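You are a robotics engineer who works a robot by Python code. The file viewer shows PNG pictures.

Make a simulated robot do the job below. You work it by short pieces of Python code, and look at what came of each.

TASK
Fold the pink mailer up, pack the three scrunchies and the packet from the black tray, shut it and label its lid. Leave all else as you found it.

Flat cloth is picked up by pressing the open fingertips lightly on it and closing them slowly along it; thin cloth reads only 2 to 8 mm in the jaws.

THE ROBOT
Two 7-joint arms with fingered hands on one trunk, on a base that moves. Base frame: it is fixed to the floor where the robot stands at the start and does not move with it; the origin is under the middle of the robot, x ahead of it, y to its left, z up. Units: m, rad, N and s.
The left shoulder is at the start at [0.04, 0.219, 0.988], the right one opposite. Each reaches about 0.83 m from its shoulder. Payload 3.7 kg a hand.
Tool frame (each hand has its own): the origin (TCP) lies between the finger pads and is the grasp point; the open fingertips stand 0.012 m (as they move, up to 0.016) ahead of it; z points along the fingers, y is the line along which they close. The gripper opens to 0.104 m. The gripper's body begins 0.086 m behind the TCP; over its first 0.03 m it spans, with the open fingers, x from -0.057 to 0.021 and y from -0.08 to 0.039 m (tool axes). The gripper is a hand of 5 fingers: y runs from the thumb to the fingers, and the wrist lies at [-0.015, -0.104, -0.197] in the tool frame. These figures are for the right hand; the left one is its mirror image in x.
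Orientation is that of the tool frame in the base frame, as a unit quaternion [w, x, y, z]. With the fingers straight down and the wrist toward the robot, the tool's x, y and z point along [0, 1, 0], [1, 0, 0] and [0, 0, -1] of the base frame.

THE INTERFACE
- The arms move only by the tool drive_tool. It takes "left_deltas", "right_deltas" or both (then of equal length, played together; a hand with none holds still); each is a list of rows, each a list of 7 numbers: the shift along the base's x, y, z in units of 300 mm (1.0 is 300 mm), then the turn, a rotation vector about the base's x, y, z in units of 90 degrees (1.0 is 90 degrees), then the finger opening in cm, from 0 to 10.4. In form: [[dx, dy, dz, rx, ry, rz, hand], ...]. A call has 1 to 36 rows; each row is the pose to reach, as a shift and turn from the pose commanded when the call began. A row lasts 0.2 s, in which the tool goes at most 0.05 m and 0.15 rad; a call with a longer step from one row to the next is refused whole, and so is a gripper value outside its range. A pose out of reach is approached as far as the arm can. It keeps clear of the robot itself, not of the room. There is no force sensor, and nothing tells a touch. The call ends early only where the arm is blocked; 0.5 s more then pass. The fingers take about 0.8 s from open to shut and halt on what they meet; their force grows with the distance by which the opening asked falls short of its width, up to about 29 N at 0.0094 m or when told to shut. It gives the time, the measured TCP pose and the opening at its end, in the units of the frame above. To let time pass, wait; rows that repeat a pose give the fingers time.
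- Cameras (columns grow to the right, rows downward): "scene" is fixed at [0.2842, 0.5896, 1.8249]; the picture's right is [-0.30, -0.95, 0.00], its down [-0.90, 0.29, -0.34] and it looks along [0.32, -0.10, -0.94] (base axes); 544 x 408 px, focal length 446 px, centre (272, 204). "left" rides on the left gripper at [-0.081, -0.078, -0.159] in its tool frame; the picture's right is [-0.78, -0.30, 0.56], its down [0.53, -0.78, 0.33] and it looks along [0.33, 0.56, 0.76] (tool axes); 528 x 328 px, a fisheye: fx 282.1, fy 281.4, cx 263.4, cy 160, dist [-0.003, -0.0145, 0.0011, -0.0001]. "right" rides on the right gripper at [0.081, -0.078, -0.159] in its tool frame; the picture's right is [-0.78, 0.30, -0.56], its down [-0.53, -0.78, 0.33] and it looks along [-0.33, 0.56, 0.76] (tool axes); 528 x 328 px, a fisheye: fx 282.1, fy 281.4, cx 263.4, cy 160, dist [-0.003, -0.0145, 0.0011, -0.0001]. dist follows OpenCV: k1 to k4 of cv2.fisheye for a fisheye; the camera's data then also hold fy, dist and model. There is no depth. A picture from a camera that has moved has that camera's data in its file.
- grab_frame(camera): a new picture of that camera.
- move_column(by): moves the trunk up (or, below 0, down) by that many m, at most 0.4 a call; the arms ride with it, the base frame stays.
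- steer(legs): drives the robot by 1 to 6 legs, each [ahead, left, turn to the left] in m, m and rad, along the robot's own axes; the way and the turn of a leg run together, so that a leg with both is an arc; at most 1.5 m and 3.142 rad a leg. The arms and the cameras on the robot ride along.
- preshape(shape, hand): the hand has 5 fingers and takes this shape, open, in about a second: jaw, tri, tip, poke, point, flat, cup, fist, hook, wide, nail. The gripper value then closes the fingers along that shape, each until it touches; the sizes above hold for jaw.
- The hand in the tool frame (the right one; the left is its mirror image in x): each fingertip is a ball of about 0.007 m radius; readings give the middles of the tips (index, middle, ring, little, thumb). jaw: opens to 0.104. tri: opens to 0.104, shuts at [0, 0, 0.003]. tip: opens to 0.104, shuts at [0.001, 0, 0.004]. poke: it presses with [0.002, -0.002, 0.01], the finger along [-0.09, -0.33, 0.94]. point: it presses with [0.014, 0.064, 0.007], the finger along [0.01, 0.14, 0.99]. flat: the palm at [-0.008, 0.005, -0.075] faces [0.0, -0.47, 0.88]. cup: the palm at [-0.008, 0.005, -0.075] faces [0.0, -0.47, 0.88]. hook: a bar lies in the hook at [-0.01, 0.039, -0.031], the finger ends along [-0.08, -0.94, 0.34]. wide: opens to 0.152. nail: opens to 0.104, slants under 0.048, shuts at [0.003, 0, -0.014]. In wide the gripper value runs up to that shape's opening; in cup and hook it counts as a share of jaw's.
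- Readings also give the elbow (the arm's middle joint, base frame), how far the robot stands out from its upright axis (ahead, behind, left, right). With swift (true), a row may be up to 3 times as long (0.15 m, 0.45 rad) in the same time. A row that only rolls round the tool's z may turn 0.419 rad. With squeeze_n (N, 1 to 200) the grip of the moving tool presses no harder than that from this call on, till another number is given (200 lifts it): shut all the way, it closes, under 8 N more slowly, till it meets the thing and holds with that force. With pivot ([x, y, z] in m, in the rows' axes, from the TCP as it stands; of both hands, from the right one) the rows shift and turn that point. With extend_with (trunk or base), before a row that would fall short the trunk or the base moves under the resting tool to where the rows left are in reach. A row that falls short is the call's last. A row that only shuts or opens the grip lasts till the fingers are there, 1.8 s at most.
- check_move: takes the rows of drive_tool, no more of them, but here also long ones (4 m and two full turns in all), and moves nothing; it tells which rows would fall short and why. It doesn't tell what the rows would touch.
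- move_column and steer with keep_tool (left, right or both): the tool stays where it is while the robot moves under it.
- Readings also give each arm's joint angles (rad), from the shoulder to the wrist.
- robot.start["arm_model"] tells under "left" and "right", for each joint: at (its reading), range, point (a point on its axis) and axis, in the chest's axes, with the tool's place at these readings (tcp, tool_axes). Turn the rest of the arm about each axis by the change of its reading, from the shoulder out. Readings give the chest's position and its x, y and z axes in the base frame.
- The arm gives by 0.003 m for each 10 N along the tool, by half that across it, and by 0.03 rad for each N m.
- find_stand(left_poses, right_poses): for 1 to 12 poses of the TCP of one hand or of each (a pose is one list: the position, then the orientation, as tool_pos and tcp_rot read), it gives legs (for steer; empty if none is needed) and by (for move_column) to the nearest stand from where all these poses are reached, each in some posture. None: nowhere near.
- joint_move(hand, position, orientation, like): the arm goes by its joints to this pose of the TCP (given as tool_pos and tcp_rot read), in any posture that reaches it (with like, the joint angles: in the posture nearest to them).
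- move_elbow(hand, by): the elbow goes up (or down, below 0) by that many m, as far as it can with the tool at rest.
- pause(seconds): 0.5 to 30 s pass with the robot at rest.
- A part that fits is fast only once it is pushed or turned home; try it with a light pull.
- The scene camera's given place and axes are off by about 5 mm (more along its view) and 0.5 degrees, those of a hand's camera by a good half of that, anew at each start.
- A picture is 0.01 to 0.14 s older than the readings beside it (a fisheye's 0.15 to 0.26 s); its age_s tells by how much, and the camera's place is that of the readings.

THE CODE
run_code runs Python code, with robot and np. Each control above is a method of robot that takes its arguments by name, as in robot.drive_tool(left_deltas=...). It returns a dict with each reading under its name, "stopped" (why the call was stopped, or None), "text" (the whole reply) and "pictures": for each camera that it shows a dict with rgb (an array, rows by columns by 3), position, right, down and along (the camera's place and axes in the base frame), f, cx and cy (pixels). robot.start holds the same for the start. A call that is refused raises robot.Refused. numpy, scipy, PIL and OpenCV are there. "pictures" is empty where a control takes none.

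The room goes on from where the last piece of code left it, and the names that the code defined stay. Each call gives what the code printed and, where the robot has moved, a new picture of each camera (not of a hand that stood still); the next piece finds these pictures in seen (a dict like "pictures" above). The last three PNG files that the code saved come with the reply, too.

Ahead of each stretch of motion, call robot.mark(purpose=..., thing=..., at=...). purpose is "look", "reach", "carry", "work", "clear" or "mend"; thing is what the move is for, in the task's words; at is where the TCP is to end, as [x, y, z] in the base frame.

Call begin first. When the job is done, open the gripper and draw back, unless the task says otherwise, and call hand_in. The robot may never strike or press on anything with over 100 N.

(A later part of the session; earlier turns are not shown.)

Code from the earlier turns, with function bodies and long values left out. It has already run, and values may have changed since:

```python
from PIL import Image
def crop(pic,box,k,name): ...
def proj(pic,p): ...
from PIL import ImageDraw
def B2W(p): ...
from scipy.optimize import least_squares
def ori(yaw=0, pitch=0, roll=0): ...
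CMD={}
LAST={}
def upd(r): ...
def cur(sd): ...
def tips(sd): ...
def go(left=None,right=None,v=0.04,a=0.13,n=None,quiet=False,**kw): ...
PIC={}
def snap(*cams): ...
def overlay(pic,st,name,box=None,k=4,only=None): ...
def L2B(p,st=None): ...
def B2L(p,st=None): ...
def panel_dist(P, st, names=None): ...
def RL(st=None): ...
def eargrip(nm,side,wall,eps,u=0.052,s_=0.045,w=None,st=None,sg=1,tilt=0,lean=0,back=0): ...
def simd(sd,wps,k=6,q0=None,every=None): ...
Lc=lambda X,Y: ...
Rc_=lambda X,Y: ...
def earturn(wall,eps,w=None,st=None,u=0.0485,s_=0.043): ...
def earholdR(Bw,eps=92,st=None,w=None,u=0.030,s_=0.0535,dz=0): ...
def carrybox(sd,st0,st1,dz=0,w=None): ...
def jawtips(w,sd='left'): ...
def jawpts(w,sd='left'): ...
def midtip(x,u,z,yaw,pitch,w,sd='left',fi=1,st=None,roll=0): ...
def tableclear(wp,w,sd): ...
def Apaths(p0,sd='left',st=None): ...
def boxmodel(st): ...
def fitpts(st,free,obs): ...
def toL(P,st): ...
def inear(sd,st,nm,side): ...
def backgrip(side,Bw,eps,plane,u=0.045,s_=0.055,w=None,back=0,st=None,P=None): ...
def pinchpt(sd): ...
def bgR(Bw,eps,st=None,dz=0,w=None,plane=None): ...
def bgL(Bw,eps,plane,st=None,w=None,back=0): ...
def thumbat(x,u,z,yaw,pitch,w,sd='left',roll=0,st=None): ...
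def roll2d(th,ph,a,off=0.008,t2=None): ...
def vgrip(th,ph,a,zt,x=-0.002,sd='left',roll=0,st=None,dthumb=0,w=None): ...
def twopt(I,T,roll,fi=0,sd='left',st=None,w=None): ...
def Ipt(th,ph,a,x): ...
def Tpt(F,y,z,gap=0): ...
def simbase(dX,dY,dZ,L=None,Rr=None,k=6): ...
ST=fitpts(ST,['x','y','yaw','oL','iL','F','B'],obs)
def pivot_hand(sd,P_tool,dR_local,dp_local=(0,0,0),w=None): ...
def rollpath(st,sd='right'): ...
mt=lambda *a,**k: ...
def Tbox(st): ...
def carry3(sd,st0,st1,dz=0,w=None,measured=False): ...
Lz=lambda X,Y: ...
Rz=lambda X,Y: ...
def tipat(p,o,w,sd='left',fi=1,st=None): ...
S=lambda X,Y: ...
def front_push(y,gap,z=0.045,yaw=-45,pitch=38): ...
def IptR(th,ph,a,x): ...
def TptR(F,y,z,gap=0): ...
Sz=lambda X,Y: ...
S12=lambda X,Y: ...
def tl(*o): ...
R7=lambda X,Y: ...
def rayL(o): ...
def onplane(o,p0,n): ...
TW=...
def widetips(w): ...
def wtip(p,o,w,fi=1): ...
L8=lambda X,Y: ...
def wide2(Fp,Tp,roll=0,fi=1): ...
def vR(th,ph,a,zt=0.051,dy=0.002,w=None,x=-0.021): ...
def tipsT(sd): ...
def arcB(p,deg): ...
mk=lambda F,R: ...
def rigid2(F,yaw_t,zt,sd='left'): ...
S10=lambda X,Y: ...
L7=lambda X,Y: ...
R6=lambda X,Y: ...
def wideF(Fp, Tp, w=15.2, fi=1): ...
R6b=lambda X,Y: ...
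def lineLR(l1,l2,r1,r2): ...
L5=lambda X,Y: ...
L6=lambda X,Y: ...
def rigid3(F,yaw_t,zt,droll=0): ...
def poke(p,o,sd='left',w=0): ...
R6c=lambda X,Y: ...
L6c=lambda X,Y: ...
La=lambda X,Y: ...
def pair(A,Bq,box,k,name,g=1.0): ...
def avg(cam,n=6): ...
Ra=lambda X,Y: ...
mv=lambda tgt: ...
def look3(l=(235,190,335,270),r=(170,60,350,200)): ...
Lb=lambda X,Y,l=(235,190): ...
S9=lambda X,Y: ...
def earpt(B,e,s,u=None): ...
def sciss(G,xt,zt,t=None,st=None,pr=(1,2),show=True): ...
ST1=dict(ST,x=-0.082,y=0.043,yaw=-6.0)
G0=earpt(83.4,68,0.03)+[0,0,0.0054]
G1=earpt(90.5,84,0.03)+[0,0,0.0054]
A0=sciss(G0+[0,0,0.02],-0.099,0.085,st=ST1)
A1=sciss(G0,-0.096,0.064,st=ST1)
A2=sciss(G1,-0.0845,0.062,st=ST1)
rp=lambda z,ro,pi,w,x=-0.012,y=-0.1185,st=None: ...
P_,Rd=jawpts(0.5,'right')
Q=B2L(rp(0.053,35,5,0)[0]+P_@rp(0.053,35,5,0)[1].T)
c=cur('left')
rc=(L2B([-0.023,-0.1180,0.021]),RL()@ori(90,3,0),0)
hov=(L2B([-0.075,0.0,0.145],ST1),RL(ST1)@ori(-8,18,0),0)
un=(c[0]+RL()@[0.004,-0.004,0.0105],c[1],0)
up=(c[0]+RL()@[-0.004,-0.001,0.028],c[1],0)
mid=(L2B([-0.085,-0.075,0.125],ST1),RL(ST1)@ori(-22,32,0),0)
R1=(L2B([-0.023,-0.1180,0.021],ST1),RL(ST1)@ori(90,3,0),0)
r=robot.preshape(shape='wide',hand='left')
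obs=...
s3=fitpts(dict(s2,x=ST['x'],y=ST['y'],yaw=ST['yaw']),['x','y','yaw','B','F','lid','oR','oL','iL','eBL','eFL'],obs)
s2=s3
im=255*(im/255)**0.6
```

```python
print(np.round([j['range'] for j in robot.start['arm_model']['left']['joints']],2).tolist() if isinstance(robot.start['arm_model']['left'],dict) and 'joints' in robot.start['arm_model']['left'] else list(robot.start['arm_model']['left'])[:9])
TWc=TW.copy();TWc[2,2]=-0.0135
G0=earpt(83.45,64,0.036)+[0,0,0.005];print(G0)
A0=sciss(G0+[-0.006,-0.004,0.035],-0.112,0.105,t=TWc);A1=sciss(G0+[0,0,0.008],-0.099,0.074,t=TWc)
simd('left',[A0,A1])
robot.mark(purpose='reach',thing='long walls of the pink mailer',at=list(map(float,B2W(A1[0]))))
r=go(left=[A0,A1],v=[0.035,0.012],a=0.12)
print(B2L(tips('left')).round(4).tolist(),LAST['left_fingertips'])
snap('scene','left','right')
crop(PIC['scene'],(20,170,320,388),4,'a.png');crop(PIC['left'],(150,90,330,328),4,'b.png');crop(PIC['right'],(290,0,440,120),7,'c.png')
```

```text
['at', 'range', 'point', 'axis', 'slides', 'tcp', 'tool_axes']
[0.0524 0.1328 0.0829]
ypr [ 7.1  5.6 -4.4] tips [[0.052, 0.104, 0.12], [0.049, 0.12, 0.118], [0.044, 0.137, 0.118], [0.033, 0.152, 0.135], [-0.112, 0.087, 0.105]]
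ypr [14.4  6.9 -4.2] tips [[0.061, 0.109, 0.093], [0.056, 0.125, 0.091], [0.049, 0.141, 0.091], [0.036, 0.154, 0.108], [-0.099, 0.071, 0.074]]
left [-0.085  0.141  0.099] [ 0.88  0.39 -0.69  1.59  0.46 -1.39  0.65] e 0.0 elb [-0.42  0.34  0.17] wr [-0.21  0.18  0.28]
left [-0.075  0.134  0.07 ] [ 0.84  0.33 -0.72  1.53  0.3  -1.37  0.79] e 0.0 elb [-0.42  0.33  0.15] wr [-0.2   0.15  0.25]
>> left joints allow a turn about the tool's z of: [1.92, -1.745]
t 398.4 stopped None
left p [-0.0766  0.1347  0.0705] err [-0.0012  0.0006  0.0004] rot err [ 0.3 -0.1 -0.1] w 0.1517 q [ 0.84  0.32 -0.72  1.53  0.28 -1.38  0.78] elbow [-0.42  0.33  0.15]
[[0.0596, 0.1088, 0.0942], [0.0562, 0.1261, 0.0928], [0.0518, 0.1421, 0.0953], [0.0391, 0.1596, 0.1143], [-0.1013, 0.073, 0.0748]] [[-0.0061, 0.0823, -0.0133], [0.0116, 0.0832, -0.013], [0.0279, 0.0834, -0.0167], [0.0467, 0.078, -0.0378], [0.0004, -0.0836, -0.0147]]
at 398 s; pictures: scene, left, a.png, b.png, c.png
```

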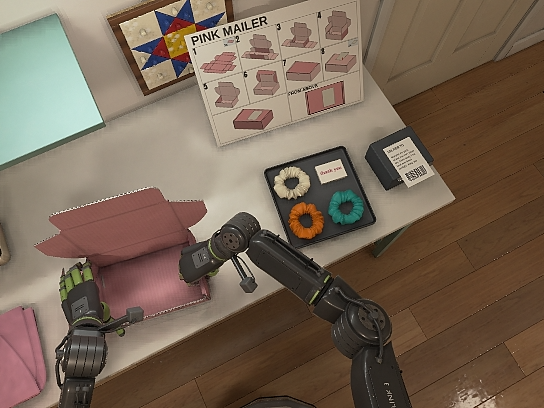

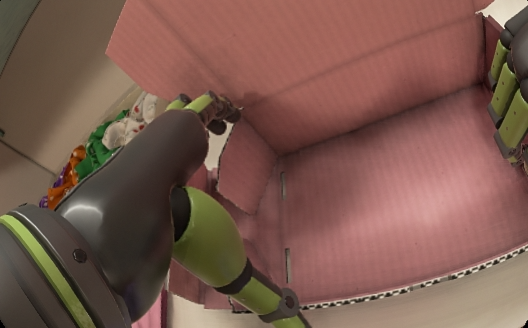

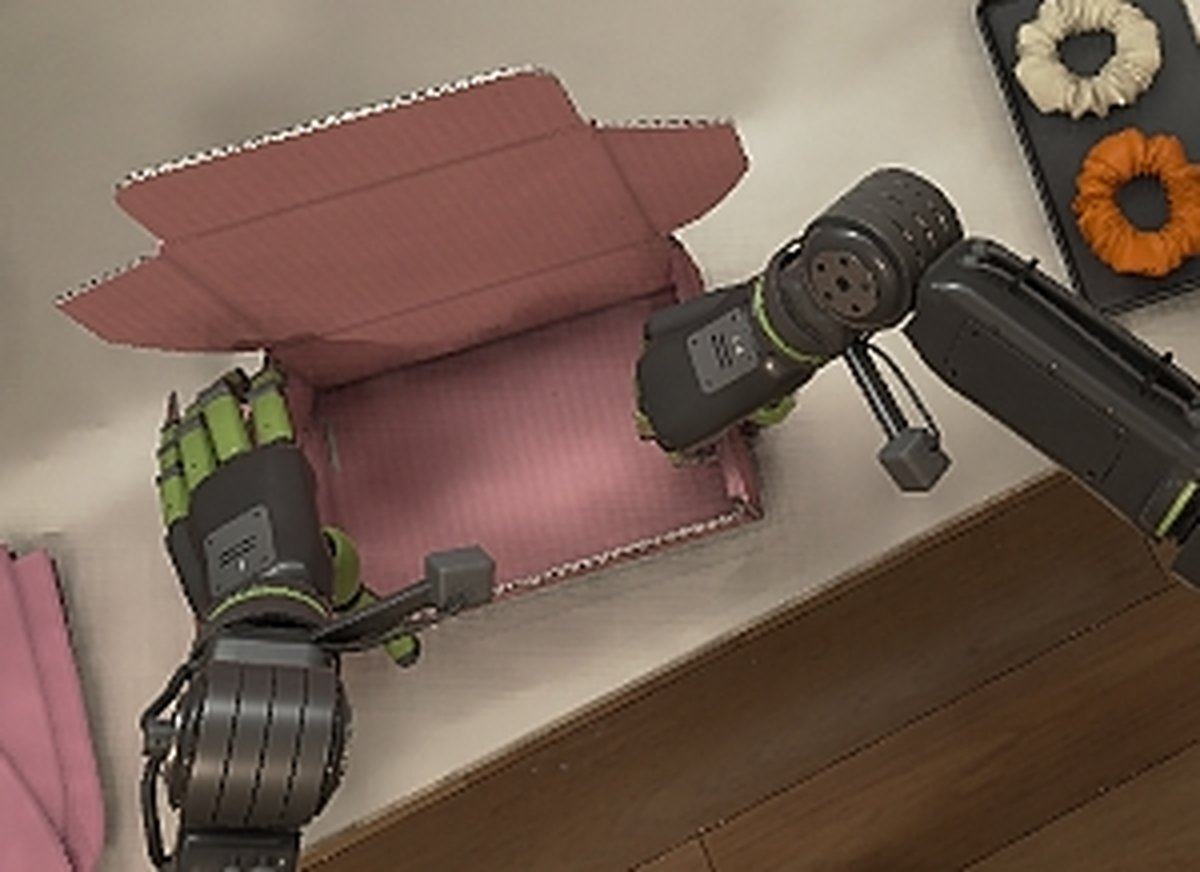

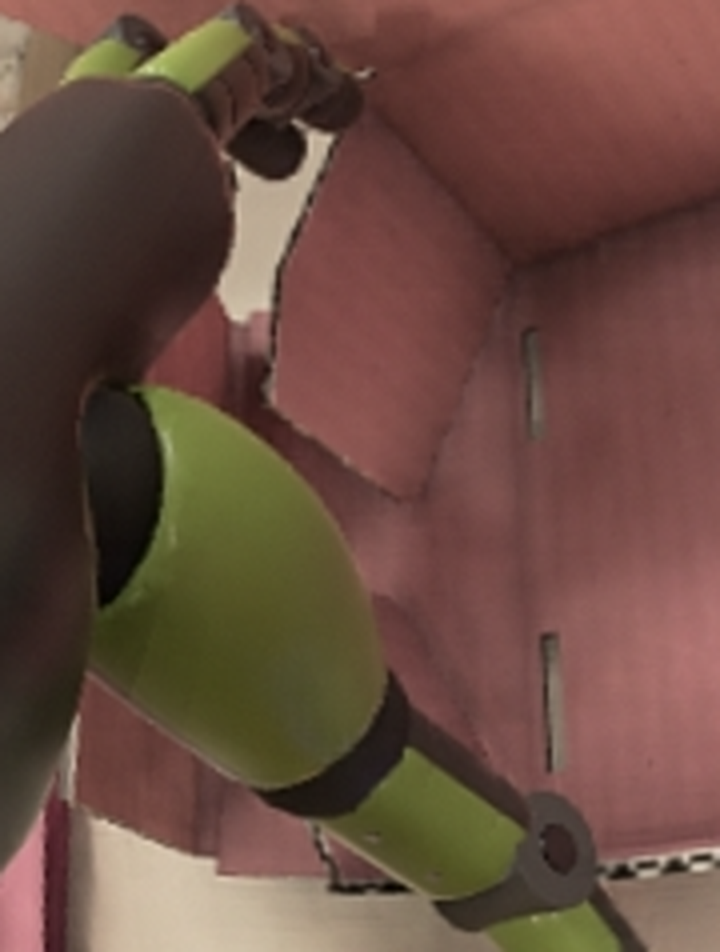

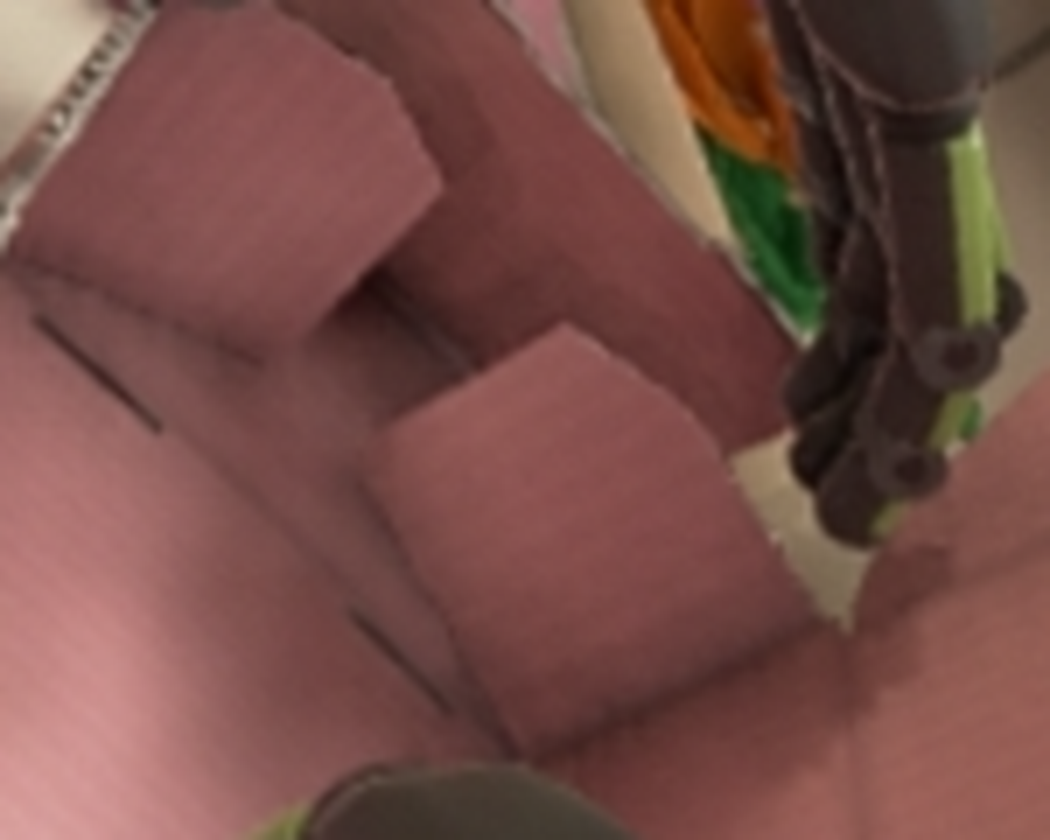

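```python
L4=lambda X,Y:(PIC['left'],150+X/4-0.5,90+Y/4-0.5)
R7c=lambda X,Y:(PIC['right'],290+X/7-0.5,Y/7-0.5)
print('ear end',tl(L4(267,400),R7c(567,322)))
print('ear corner',tl(L4(277,272),R7c(690,408)))
print('ear low',tl(L4(400,503),R7c(365,462)))
print('floor BL',tl(L4(515,265),R7c(525,757)))
print('slot ends',tl(L4(532,328),R7c(455,715)),tl(L4(536,440),R7c(352,605)),tl(L4(549,633),R7c(163,433)),tl(L4(556,770),R7c(36,315)))
print('model',earpt(83.45,64,0.072,0.057).round(4),earpt(83.45,64,0.047).round(4))
im=PIC['left']['rgb'].astype(float)[160:290,265:305];im=np.clip((im-40)*2,0,255)
Image.fromarray(im.astype('uint8')).resize((40*9,130*9),Image.BICUBIC).save('a.png')
g=PIC['left']['rgb'].astype(float)
for v in (180,190,205,215,225,235,255,265,275):
    print(v,g[v-2:v+3,276:294,0].mean(0).round(0).astype(int).tolist())
a,d=rayL((PIC['left'],285,265));p1=a+d*(0.004-a[2])/d[2];a,d=rayL((PIC['left'],286,265));p2=a+d*(0.004-a[2])/d[2];print(p1,p2,a)
```

```text
ear end (array([0.0121, 0.1415, 0.0719]), array([0.0013, 0.0013]))
ear corner (array([0.0366, 0.1338, 0.0806]), array([0.0018, 0.0018]))
ear low (array([0.01  , 0.1453, 0.0185]), array([0.0026, 0.0026]))
floor BL (array([0.0694, 0.1141, 0.0128]), array([0.0016, 0.0016]))
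slot ends (array([0.0522, 0.1123, 0.0089]), array([0.0019, 0.0019])) (array([0.0209, 0.1124, 0.01  ]), array([0.0022, 0.0022])) (array([-0.0274,  0.1116,  0.0097]), array([0.0013, 0.0013])) (array([-0.0588,  0.1107,  0.0109]), array([0.0009, 0.0009]))
model [0.0187 0.1486 0.068 ] [0.0425 0.1376 0.0784]
180 [93, 89, 88, 87, 78, 73, 77, 86, 85, 87, 91, 96, 99, 102, 102, 102, 101, 101]
190 [110, 105, 103, 104, 104, 85, 74, 114, 114, 110, 108, 109, 113, 114, 114, 113, 111, 111]
205 [114, 110, 106, 104, 104, 105, 108, 111, 114, 113, 111, 111, 109, 108, 110, 111, 111, 110]
215 [120, 118, 113, 107, 107, 109, 111, 114, 118, 118, 116, 114, 112, 110, 112, 114, 116, 116]
225 [110, 109, 107, 105, 106, 108, 111, 115, 119, 121, 121, 119, 117, 115, 117, 119, 121, 122]
235 [115, 112, 110, 107, 104, 106, 108, 110, 114, 118, 120, 121, 121, 121, 122, 125, 127, 128]
255 [125, 125, 124, 122, 119, 115, 119, 122, 115, 94, 76, 102, 115, 122, 130, 138, 139, 140]
265 [117, 117, 117, 117, 116, 116, 118, 122, 124, 107, 70, 119, 131, 135, 137, 137, 140, 142]
275 [122, 124, 125, 125, 123, 121, 117, 121, 124, 117, 97, 75, 130, 134, 135, 138, 142, 142]
[-0.0427  0.117   0.004 ] [-0.0429  0.116   0.004 ] [-0.0957  0.0016  0.2234]
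at 398 s; pictures: a.png
```

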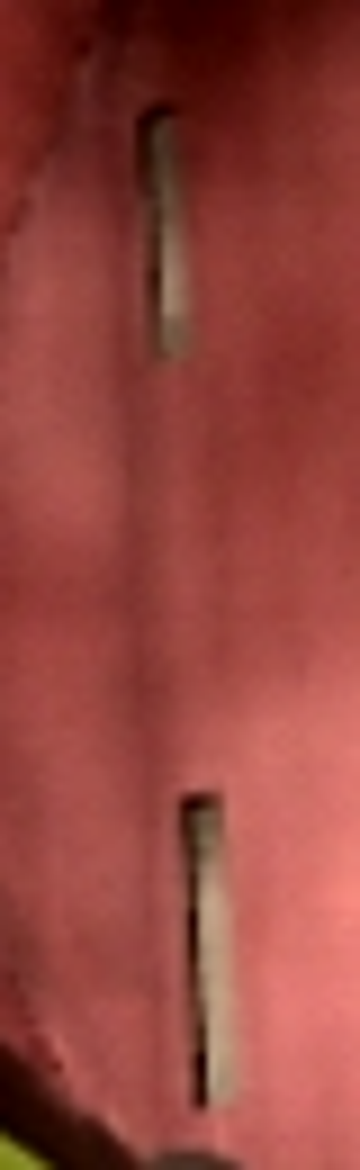

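```python
obs=[L4(267,400)+('eBL',3),L4(277,272)+('eBL',4),L4(400,503)+('eBL',1),L4(515,265)+('base',2),L4(365,95)+('B',2),L4(330,890)+('F',2),(PIC['left'],482,13)+('B',3),(PIC['left'],485,85)+('base',1),
     R7c(567,322)+('eBL',3),R7c(690,408)+('eBL',4),R7c(525,757)+('base',2),Rc_(378,360)+('base',0),S(162,245)+('lid',2),S(585,124)+('lid',3),S(762,517)+('base',0)]
s4=fitpts(dict(s2),['x','y','yaw','B','F','eBL'],obs)
overlay(PIC['left'],s4,'a.png',(150,70,330,328),4)
im=Image.open('a.png');d=ImageDraw.Draw(im)
for t in tips('left'):
    u,v=proj(PIC['left'],B2W(t));d.ellipse([(u+.5-150)*4-4,(v+.5-70)*4-4,(u+.5-150)*4+4,(v+.5-70)*4+4],outline=(255,255,0))
im.save('a.png')
print(B2L(tips('left'),s4).round(4).tolist(),earpt(s4['B'],s4['eBL'],0.036))
```

```text
{'x': -0.0756, 'y': 0.0409, 'yaw': -9.237, 'B': 83.3335, 'F': 84.0336, 'eBL': 67.553} res [-1.3 -0.  -1.2 -1.3  2.2 -1.8 -2.3  1.7 -4.1 -2.5 -0.6  0.  -1.6 -1.3  3.5 -6.7 -2.2  0.4 -2.   0.2 -3.8  1.2 -2.9  0.2 -0.6  1.4  1.4  0.2  0.5
  0.8]
[[0.0628, 0.107, 0.0942], [0.0596, 0.1243, 0.0928], [0.0554, 0.1403, 0.0953], [0.0429, 0.158, 0.1143], [-0.0986, 0.0731, 0.0748]] [0.0517 0.1307 0.0781]
at 398 s; pictures: a.png
```

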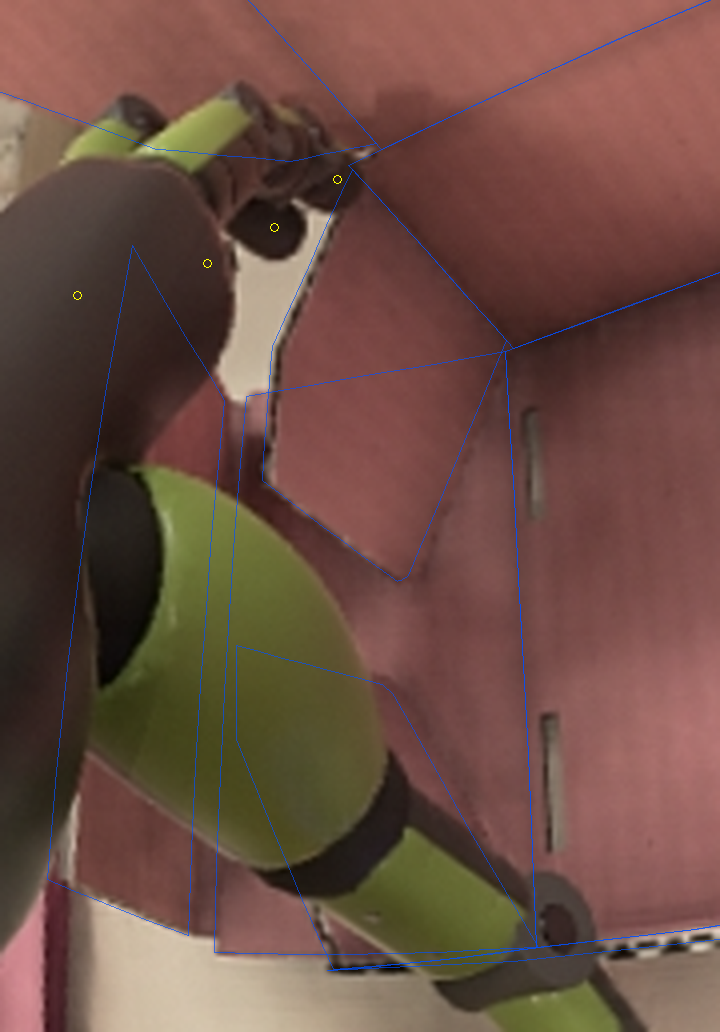

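```python
ST.update({k:s4[k] for k in ('x','y','yaw','B','F','eBL')});s2=s4
TWc=tipsT('left').copy();TWc[2,2]=-0.016
G0=earpt(83.4,68,0.036)+[0,0,0.0045]
Gm=earpt(87,74,0.036)+[-0.0005,0,0.0005];G1=earpt(90.5,80,0.036)+[-0.001,0,0.0005]
A1=sciss(G0+[0,0,0.003],-0.096,0.070,t=TWc);A2=sciss(G0-[0,0,0.004],-0.094,0.068,t=TWc)
A3=sciss(Gm,-0.0885,0.068,t=TWc);A4=sciss(G1,-0.0835,0.068,t=TWc)
simd('left',[A1,A2,A3,A4])
robot.mark(purpose='work',thing='long walls of the pink mailer: stand them upright',at=list(map(float,B2W(A4[0]))))
r=go(left=[A1,A2],n=[2,2],squeeze_n=3)
print(B2L(tips('left')).round(4).tolist(),LAST['left_fingertips'])
snap('scene','left','right')
crop(PIC['left'],(150,70,330,328),4,'b.png');crop(PIC['right'],(290,0,440,120),7,'c.png')
```

```text
ypr [ 20.4   6.7 -10.4] tips [[0.06, 0.106, 0.089], [0.054, 0.123, 0.086], [0.049, 0.138, 0.086], [0.033, 0.156, 0.103], [-0.096, 0.051, 0.07]]
ypr [ 22.4   5.  -10.4] tips [[0.06, 0.106, 0.082], [0.055, 0.123, 0.079], [0.048, 0.138, 0.079], [0.033, 0.156, 0.096], [-0.094, 0.047, 0.068]]
ypr [ 29.9   4.4 -10.5] tips [[0.057, 0.104, 0.08], [0.049, 0.12, 0.077], [0.041, 0.134, 0.077], [0.024, 0.15, 0.094], [-0.089, 0.025, 0.068]]
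ypr [ 35.8   3.7 -10.5] tips [[0.054, 0.102, 0.078], [0.044, 0.117, 0.075], [0.035, 0.13, 0.075], [0.016, 0.144, 0.093], [-0.083, 0.009, 0.068]]
left [-0.079  0.122  0.065] [ 0.79  0.29 -0.68  1.55  0.23 -1.38  0.92] e 0.0 elb [-0.43  0.31  0.14] wr [-0.21  0.14  0.24]
left [-0.078  0.12   0.061] [ 0.8   0.27 -0.68  1.52  0.22 -1.4   0.94] e 0.0 elb [-0.42  0.31  0.14] wr [-0.21  0.14  0.24]
left [-0.079  0.108  0.06 ] [ 0.81  0.21 -0.7   1.49  0.12 -1.48  1.07] e 0.0 elb [-0.42  0.29  0.14] wr [-0.21  0.11  0.24]
left [-0.08   0.099  0.059] [ 0.82  0.15 -0.71  1.46  0.05 -1.55  1.16] e 0.0 elb [-0.42  0.27  0.14] wr [-0.21  0.09  0.24]
>> left joints allow a turn about the tool's z of: [2.094, -1.571]
t 399.7 stopped None
left p [-0.0803  0.12    0.0642] err [-0.0022 -0.      0.0034] rot err [ 0.   0.2 -0.4] w 0.1516 q [ 0.8   0.26 -0.68  1.52  0.23 -1.41  0.93] elbow [-0.43  0.31  0.14]
[[0.0585, 0.1055, 0.0851], [0.0544, 0.1228, 0.0827], [0.0464, 0.1374, 0.0824], [0.0315, 0.1553, 0.0993], [-0.0969, 0.048, 0.0717]] [[-0.0061, 0.0823, -0.0133], [0.0116, 0.0851, -0.0139], [0.0279, 0.0834, -0.0167], [0.0467, 0.078, -0.0378], [0.0013, -0.0838, -0.0149]]
at 400 s; pictures: scene, left, b.png, c.png
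```

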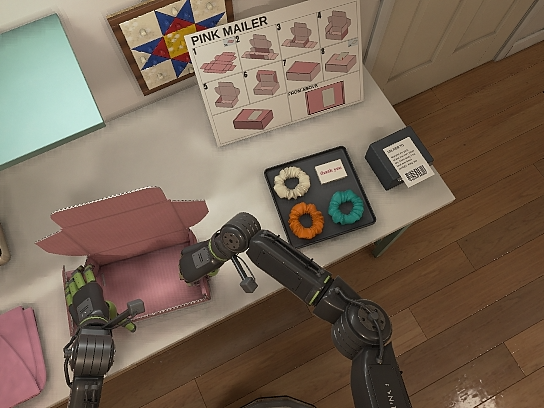

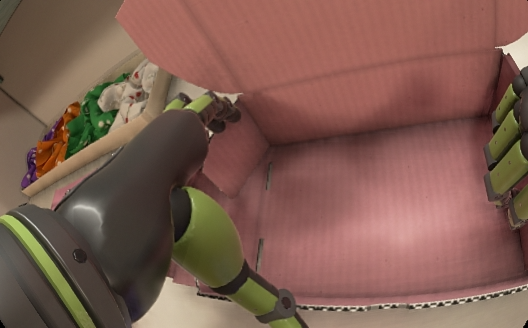

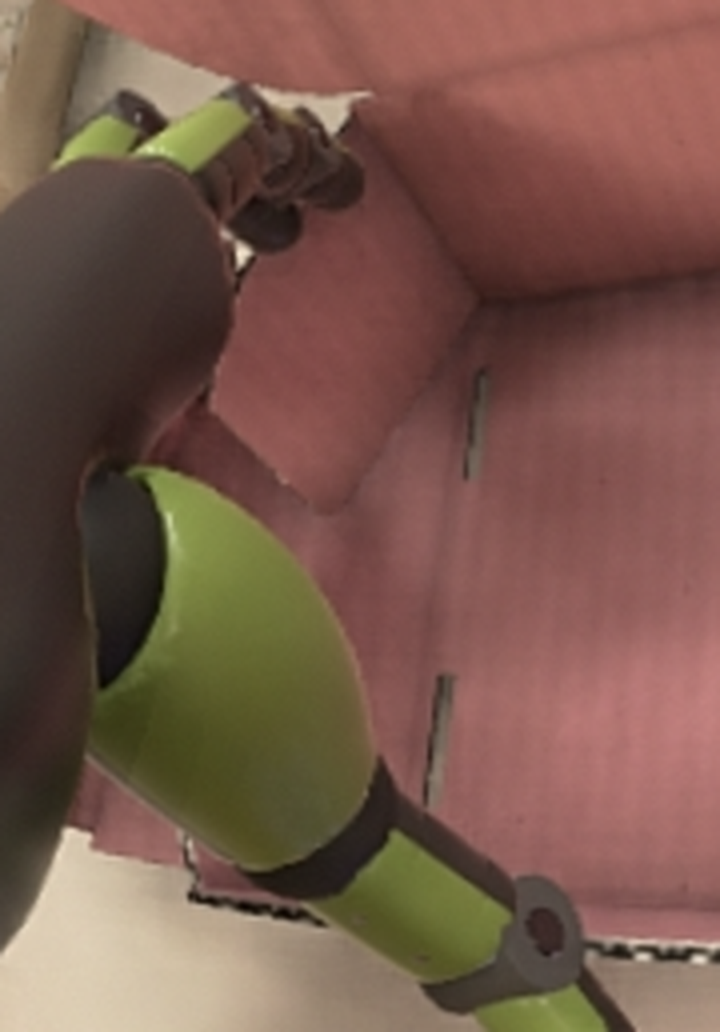

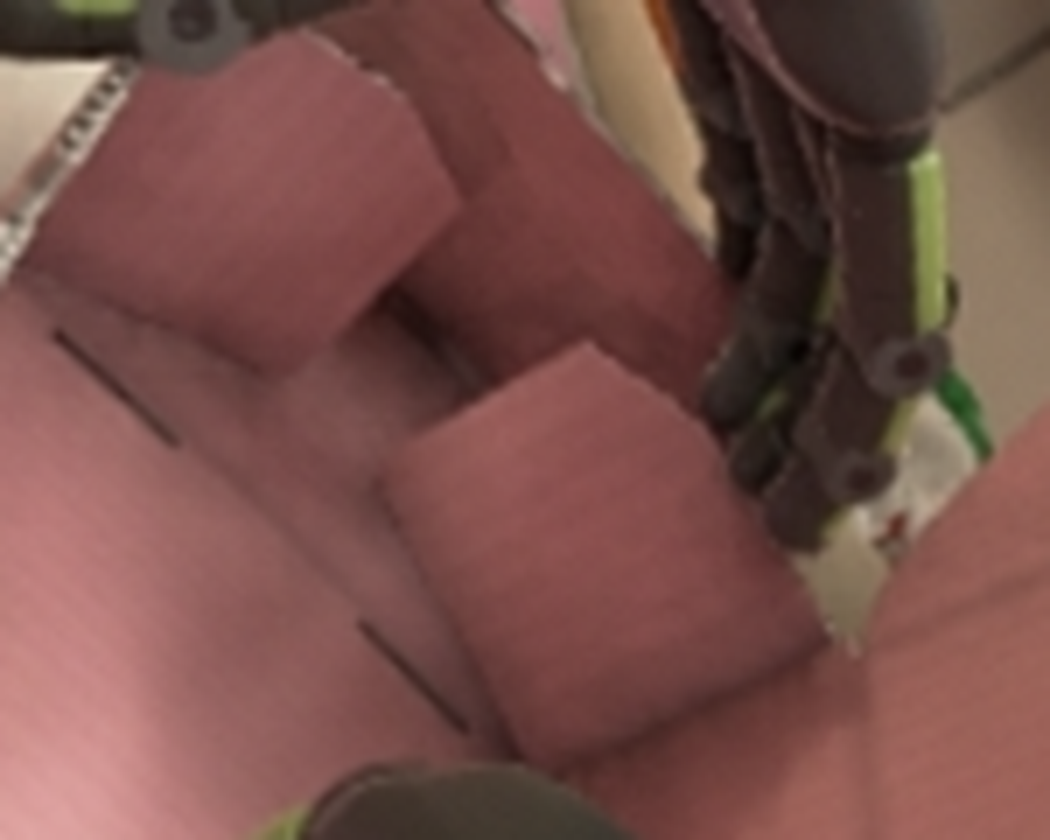

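```python
r=go(left=[A3,A4],n=[3,3])
print(B2L(tips('left')).round(4).tolist(),LAST['left_fingertips'])
snap('scene','left','right')
crop(PIC['scene'],(20,170,320,388),4,'a.png');crop(PIC['left'],(0,0,528,328),2,'b.png');crop(PIC['right'],(0,0,528,328),2,'c.png')
```

```text
>> left joints allow a turn about the tool's z of: [2.269, -1.396]
t 401.3 stopped None
left p [-0.0825  0.1014  0.0615] err [-0.0024  0.0025  0.0025] rot err [-0.1  0.3 -0.7] w 0.1517 q [ 0.83  0.16 -0.71  1.46  0.07 -1.55  1.15] elbow [-0.42  0.27  0.14]
[[0.0516, 0.1033, 0.0804], [0.0424, 0.1173, 0.0773], [0.0327, 0.1316, 0.0777], [0.0145, 0.146, 0.0947], [-0.0872, 0.0104, 0.0722]] [[-0.0061, 0.0823, -0.0133], [0.0109, 0.0829, -0.0132], [0.0279, 0.0834, -0.0167], [0.0467, 0.078, -0.0378], [-0.0007, -0.0848, -0.0157]]
at 401 s; pictures: scene, left, a.png, b.png, c.png
```

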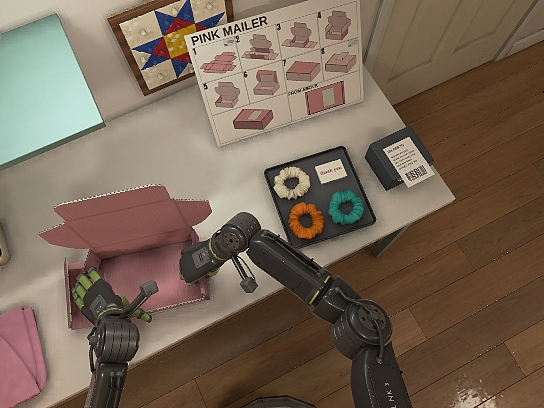

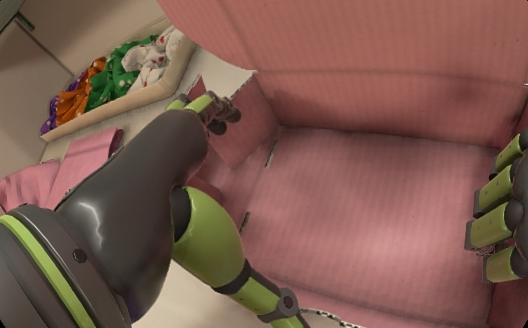

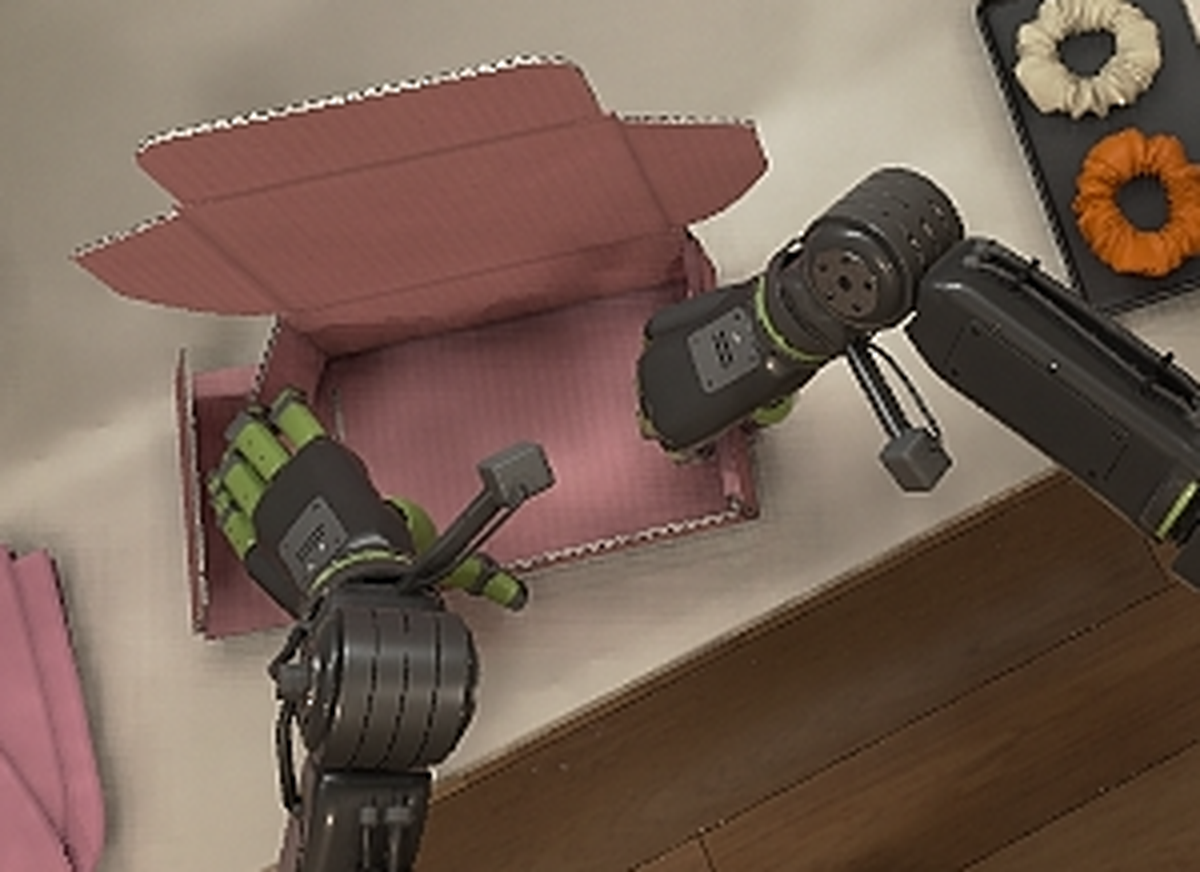

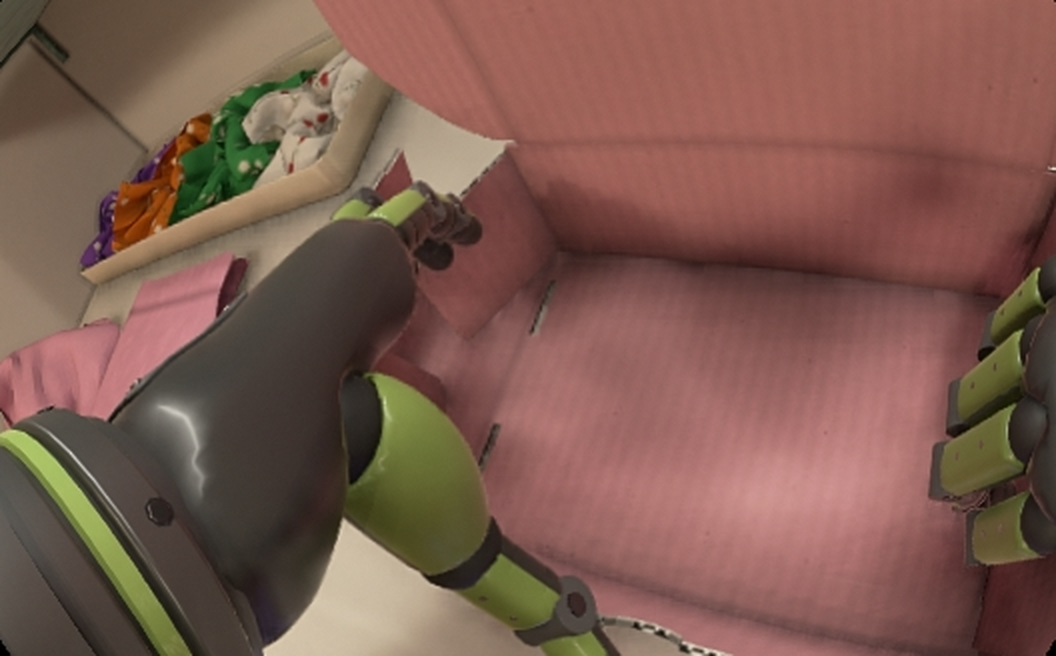

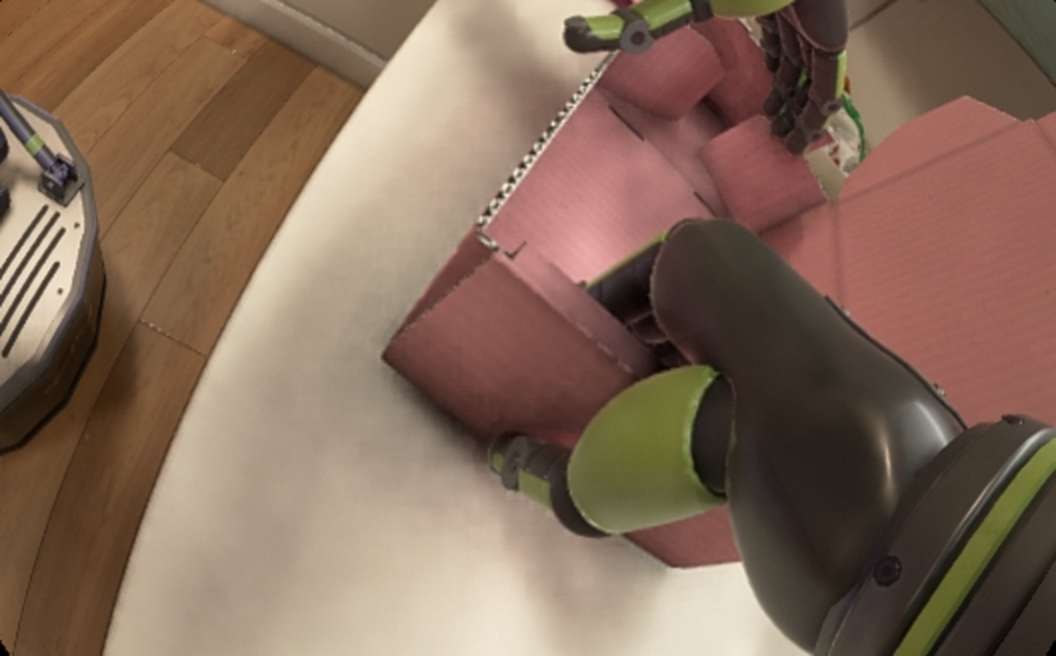

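```python
obs=[S(178,208)+('lid',2),S(610,115)+('lid',3),S(278,316)+('B',2),S(758,516)+('base',0),S(328,358)+('base',2),S(690,228)+('B',3),
     Rc_(383,357)+('base',0),Rc_(498,252)+('oR',3),Rc_(478,232)+('F',3),Lc(558,250)+('base',2),Lc(508,145)+('B',2),Rc_(834,201)+('B',2),Rc_(592,86)+('base',3),
     Rc_(762,114)+('eBL',3),Lc(466,338)+('eBL',1),Rc_(724,70)+('eFL',3),S(207,637)+('oL',3),S(183,348)+('iL',2),Lc(403,150)+('iL',2)]
s4=fitpts(dict(s2,B=88,F=88),['x','y','yaw','B','F','lid','oR','oL','iL','eBL','eFL'],obs)
overlay(PIC['right'],s4,'a.png',(170,0,440,200),4)
overlay(PIC['left'],s4,'b.png',(160,40,528,328),3)
print(B2L(tips('left'),s4).round(4).tolist(),B2L(tips('right'),s4).round(4).tolist(),LAST['right_width'])
```

```text
{'x': -0.0653, 'y': 0.0334, 'yaw': -13.654, 'B': 83.8372, 'F': 84.5607, 'lid': 0.3154, 'oR': 89.9144, 'oL': 14.8757, 'iL': 102.0938, 'eBL': 67.0289, 'eFL': 58.0328} res [ 1.   0.   1.3 -0.2  1.5 -0.2  1.   0.1  0.1  0.1 -0.  -0.7  0.  -0.9  0.7  0.4  0.5 -1.  -0.6 -0.8 -2.  -0.6 -1.2  1.3 -2.6 -0.2 -1.4  1.5  0.5
 -1.4 -1.2  0.6  1.8  0.5  2.6  0.6 -0.9  0. ]
[[0.0317, 0.1118, 0.0804], [0.0215, 0.125, 0.0773], [0.0107, 0.1386, 0.0777], [-0.0086, 0.1515, 0.0947], [-0.0995, 0.0085, 0.0722]] [[-0.0329, -0.1058, 0.0167], [-0.016, -0.1055, 0.0197], [-0.0001, -0.1019, 0.0213], [0.0145, -0.0977, 0.0336], [-0.0247, -0.1259, 0.0171]] 0.009
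at 401 s; pictures: a.png, b.png
```

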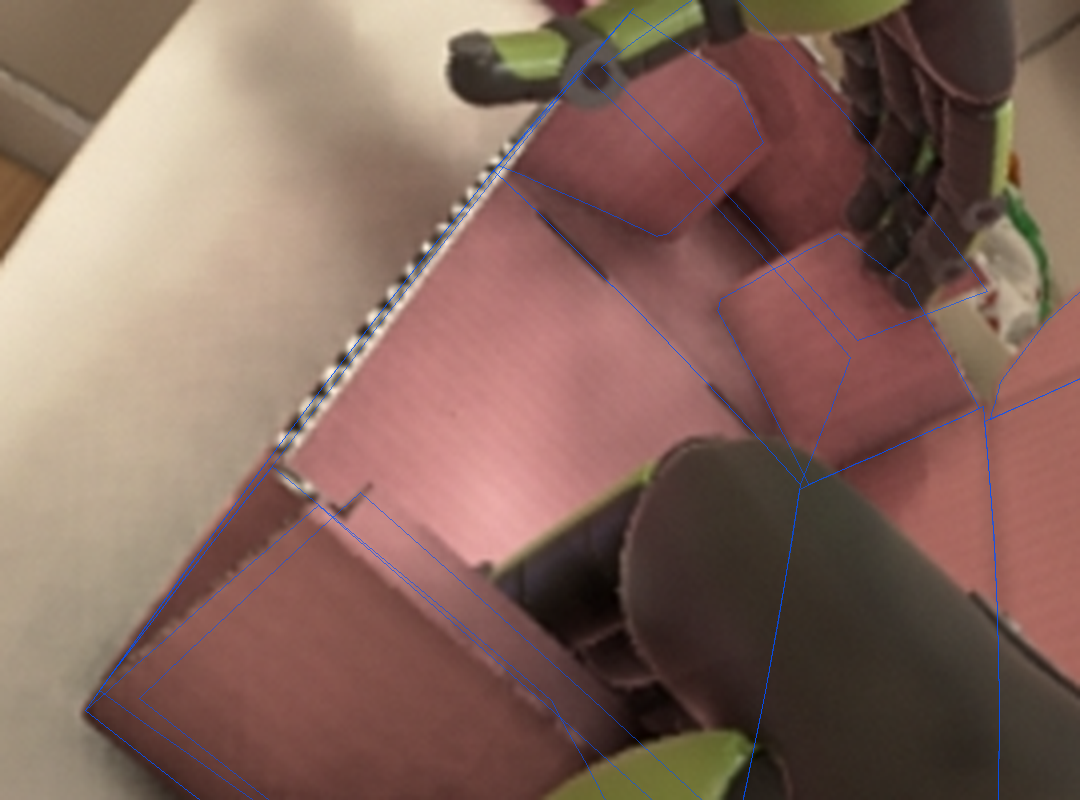

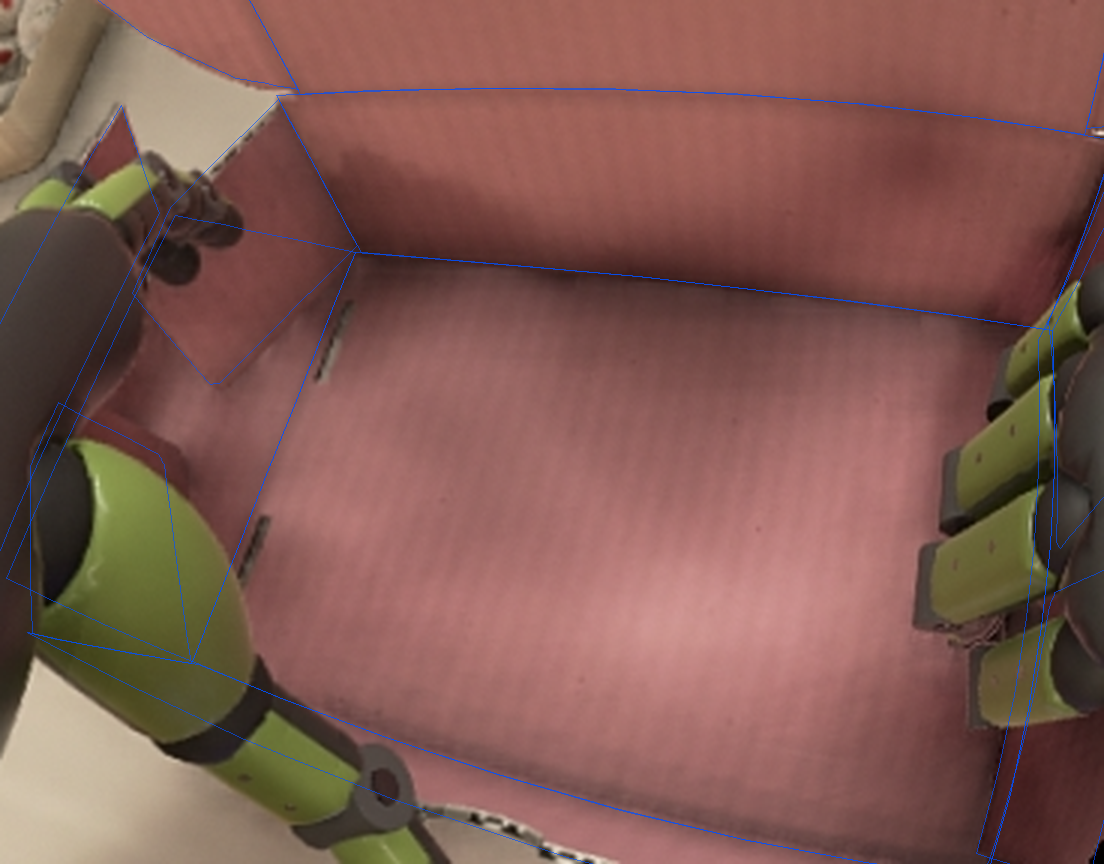

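```python
ST.update({k:s4[k] for k in ('x','y','yaw','B','F','eBL','eFL','oL','iL')});s2=s4
H=B2L(tips('left'));Gc=(H[1]+H[2])/2
G0=earpt(83.7,67,0.034)+[0,0,0.0045]
B0=sciss(Gc+[0.006,-0.002,0.013],-0.103,0.082,t=TWc);B1=sciss(G0+[0,0,0.008],-0.105,0.080,t=TWc);B2=sciss(G0+[0.002,0,-0.006],-0.103,0.0705,t=TWc)
ra=(L2B([-0.0235,-0.1175,0.0205]),RL()@ori(90,3,0),0)
print(B2L(cur('right')[0]))
robot.mark(purpose='mend',thing='long walls of the pink mailer: take a new hold',at=list(map(float,B2W(B2[0]))))
r=go(left=[B0,B1,B2],right=[None,ra,ra],n=[2,3,3],a=0.12)
print(B2L(tips('left')).round(4).tolist(),LAST['left_fingertips'])
snap('scene','left','right')
crop(PIC['scene'],(20,170,320,388),4,'a.png');crop(PIC['left'],(150,70,330,328),4,'b.png');crop(PIC['right'],(260,0,440,130),6,'c.png')
```

```text
ypr [ 34.5   4.3 -10.5] tips [[0.036, 0.108, 0.094], [0.027, 0.123, 0.09], [0.017, 0.137, 0.09], [-0.001, 0.151, 0.108], [-0.103, 0.018, 0.082]]
ypr [ 12.    4.9 -10.4] tips [[0.058, 0.105, 0.094], [0.055, 0.122, 0.09], [0.051, 0.138, 0.09], [0.04, 0.159, 0.108], [-0.105, 0.075, 0.08]]
ypr [ 12.5   3.3 -10.5] tips [[0.06, 0.105, 0.08], [0.057, 0.122, 0.076], [0.053, 0.138, 0.076], [0.042, 0.159, 0.094], [-0.103, 0.074, 0.07]]
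[-0.0256 -0.1146  0.021 ]
>> left joints allow a turn about the tool's z of: [1.571, -1.571]
>> right joints allow a turn about the tool's z of: [3.142, -0.524]
t 403.4 stopped None
left p [-0.0646  0.1264  0.0637] err [-0.0009  0.0007  0.0028] rot err [ 0.1 -0.  -0. ] w 0.1517 q [ 0.86  0.31 -0.65  1.41  0.48 -1.27  0.63] elbow [-0.42  0.32  0.16]
right p [-0.1184 -0.0735  0.0195] err [-0.0026  0.0017 -0.001 ] rot err [-0.1  0.1  0.1] w 0.0082 q [ 1.09  0.44 -1.07  1.07  1.6  -1.14 -0.93] elbow [-0.39 -0.32  0.22]
[[0.0587, 0.1054, 0.0826], [0.0557, 0.1219, 0.0795], [0.0523, 0.1389, 0.0799], [0.041, 0.1591, 0.097], [-0.1051, 0.0733, 0.0744]] [[-0.0061, 0.0823, -0.0133], [0.0109, 0.0829, -0.0132], [0.0279, 0.0834, -0.0167], [0.0467, 0.078, -0.0378], [-0.0007, -0.0848, -0.0157]]
at 403 s; pictures: scene, right, left, a.png, b.png, c.png
```

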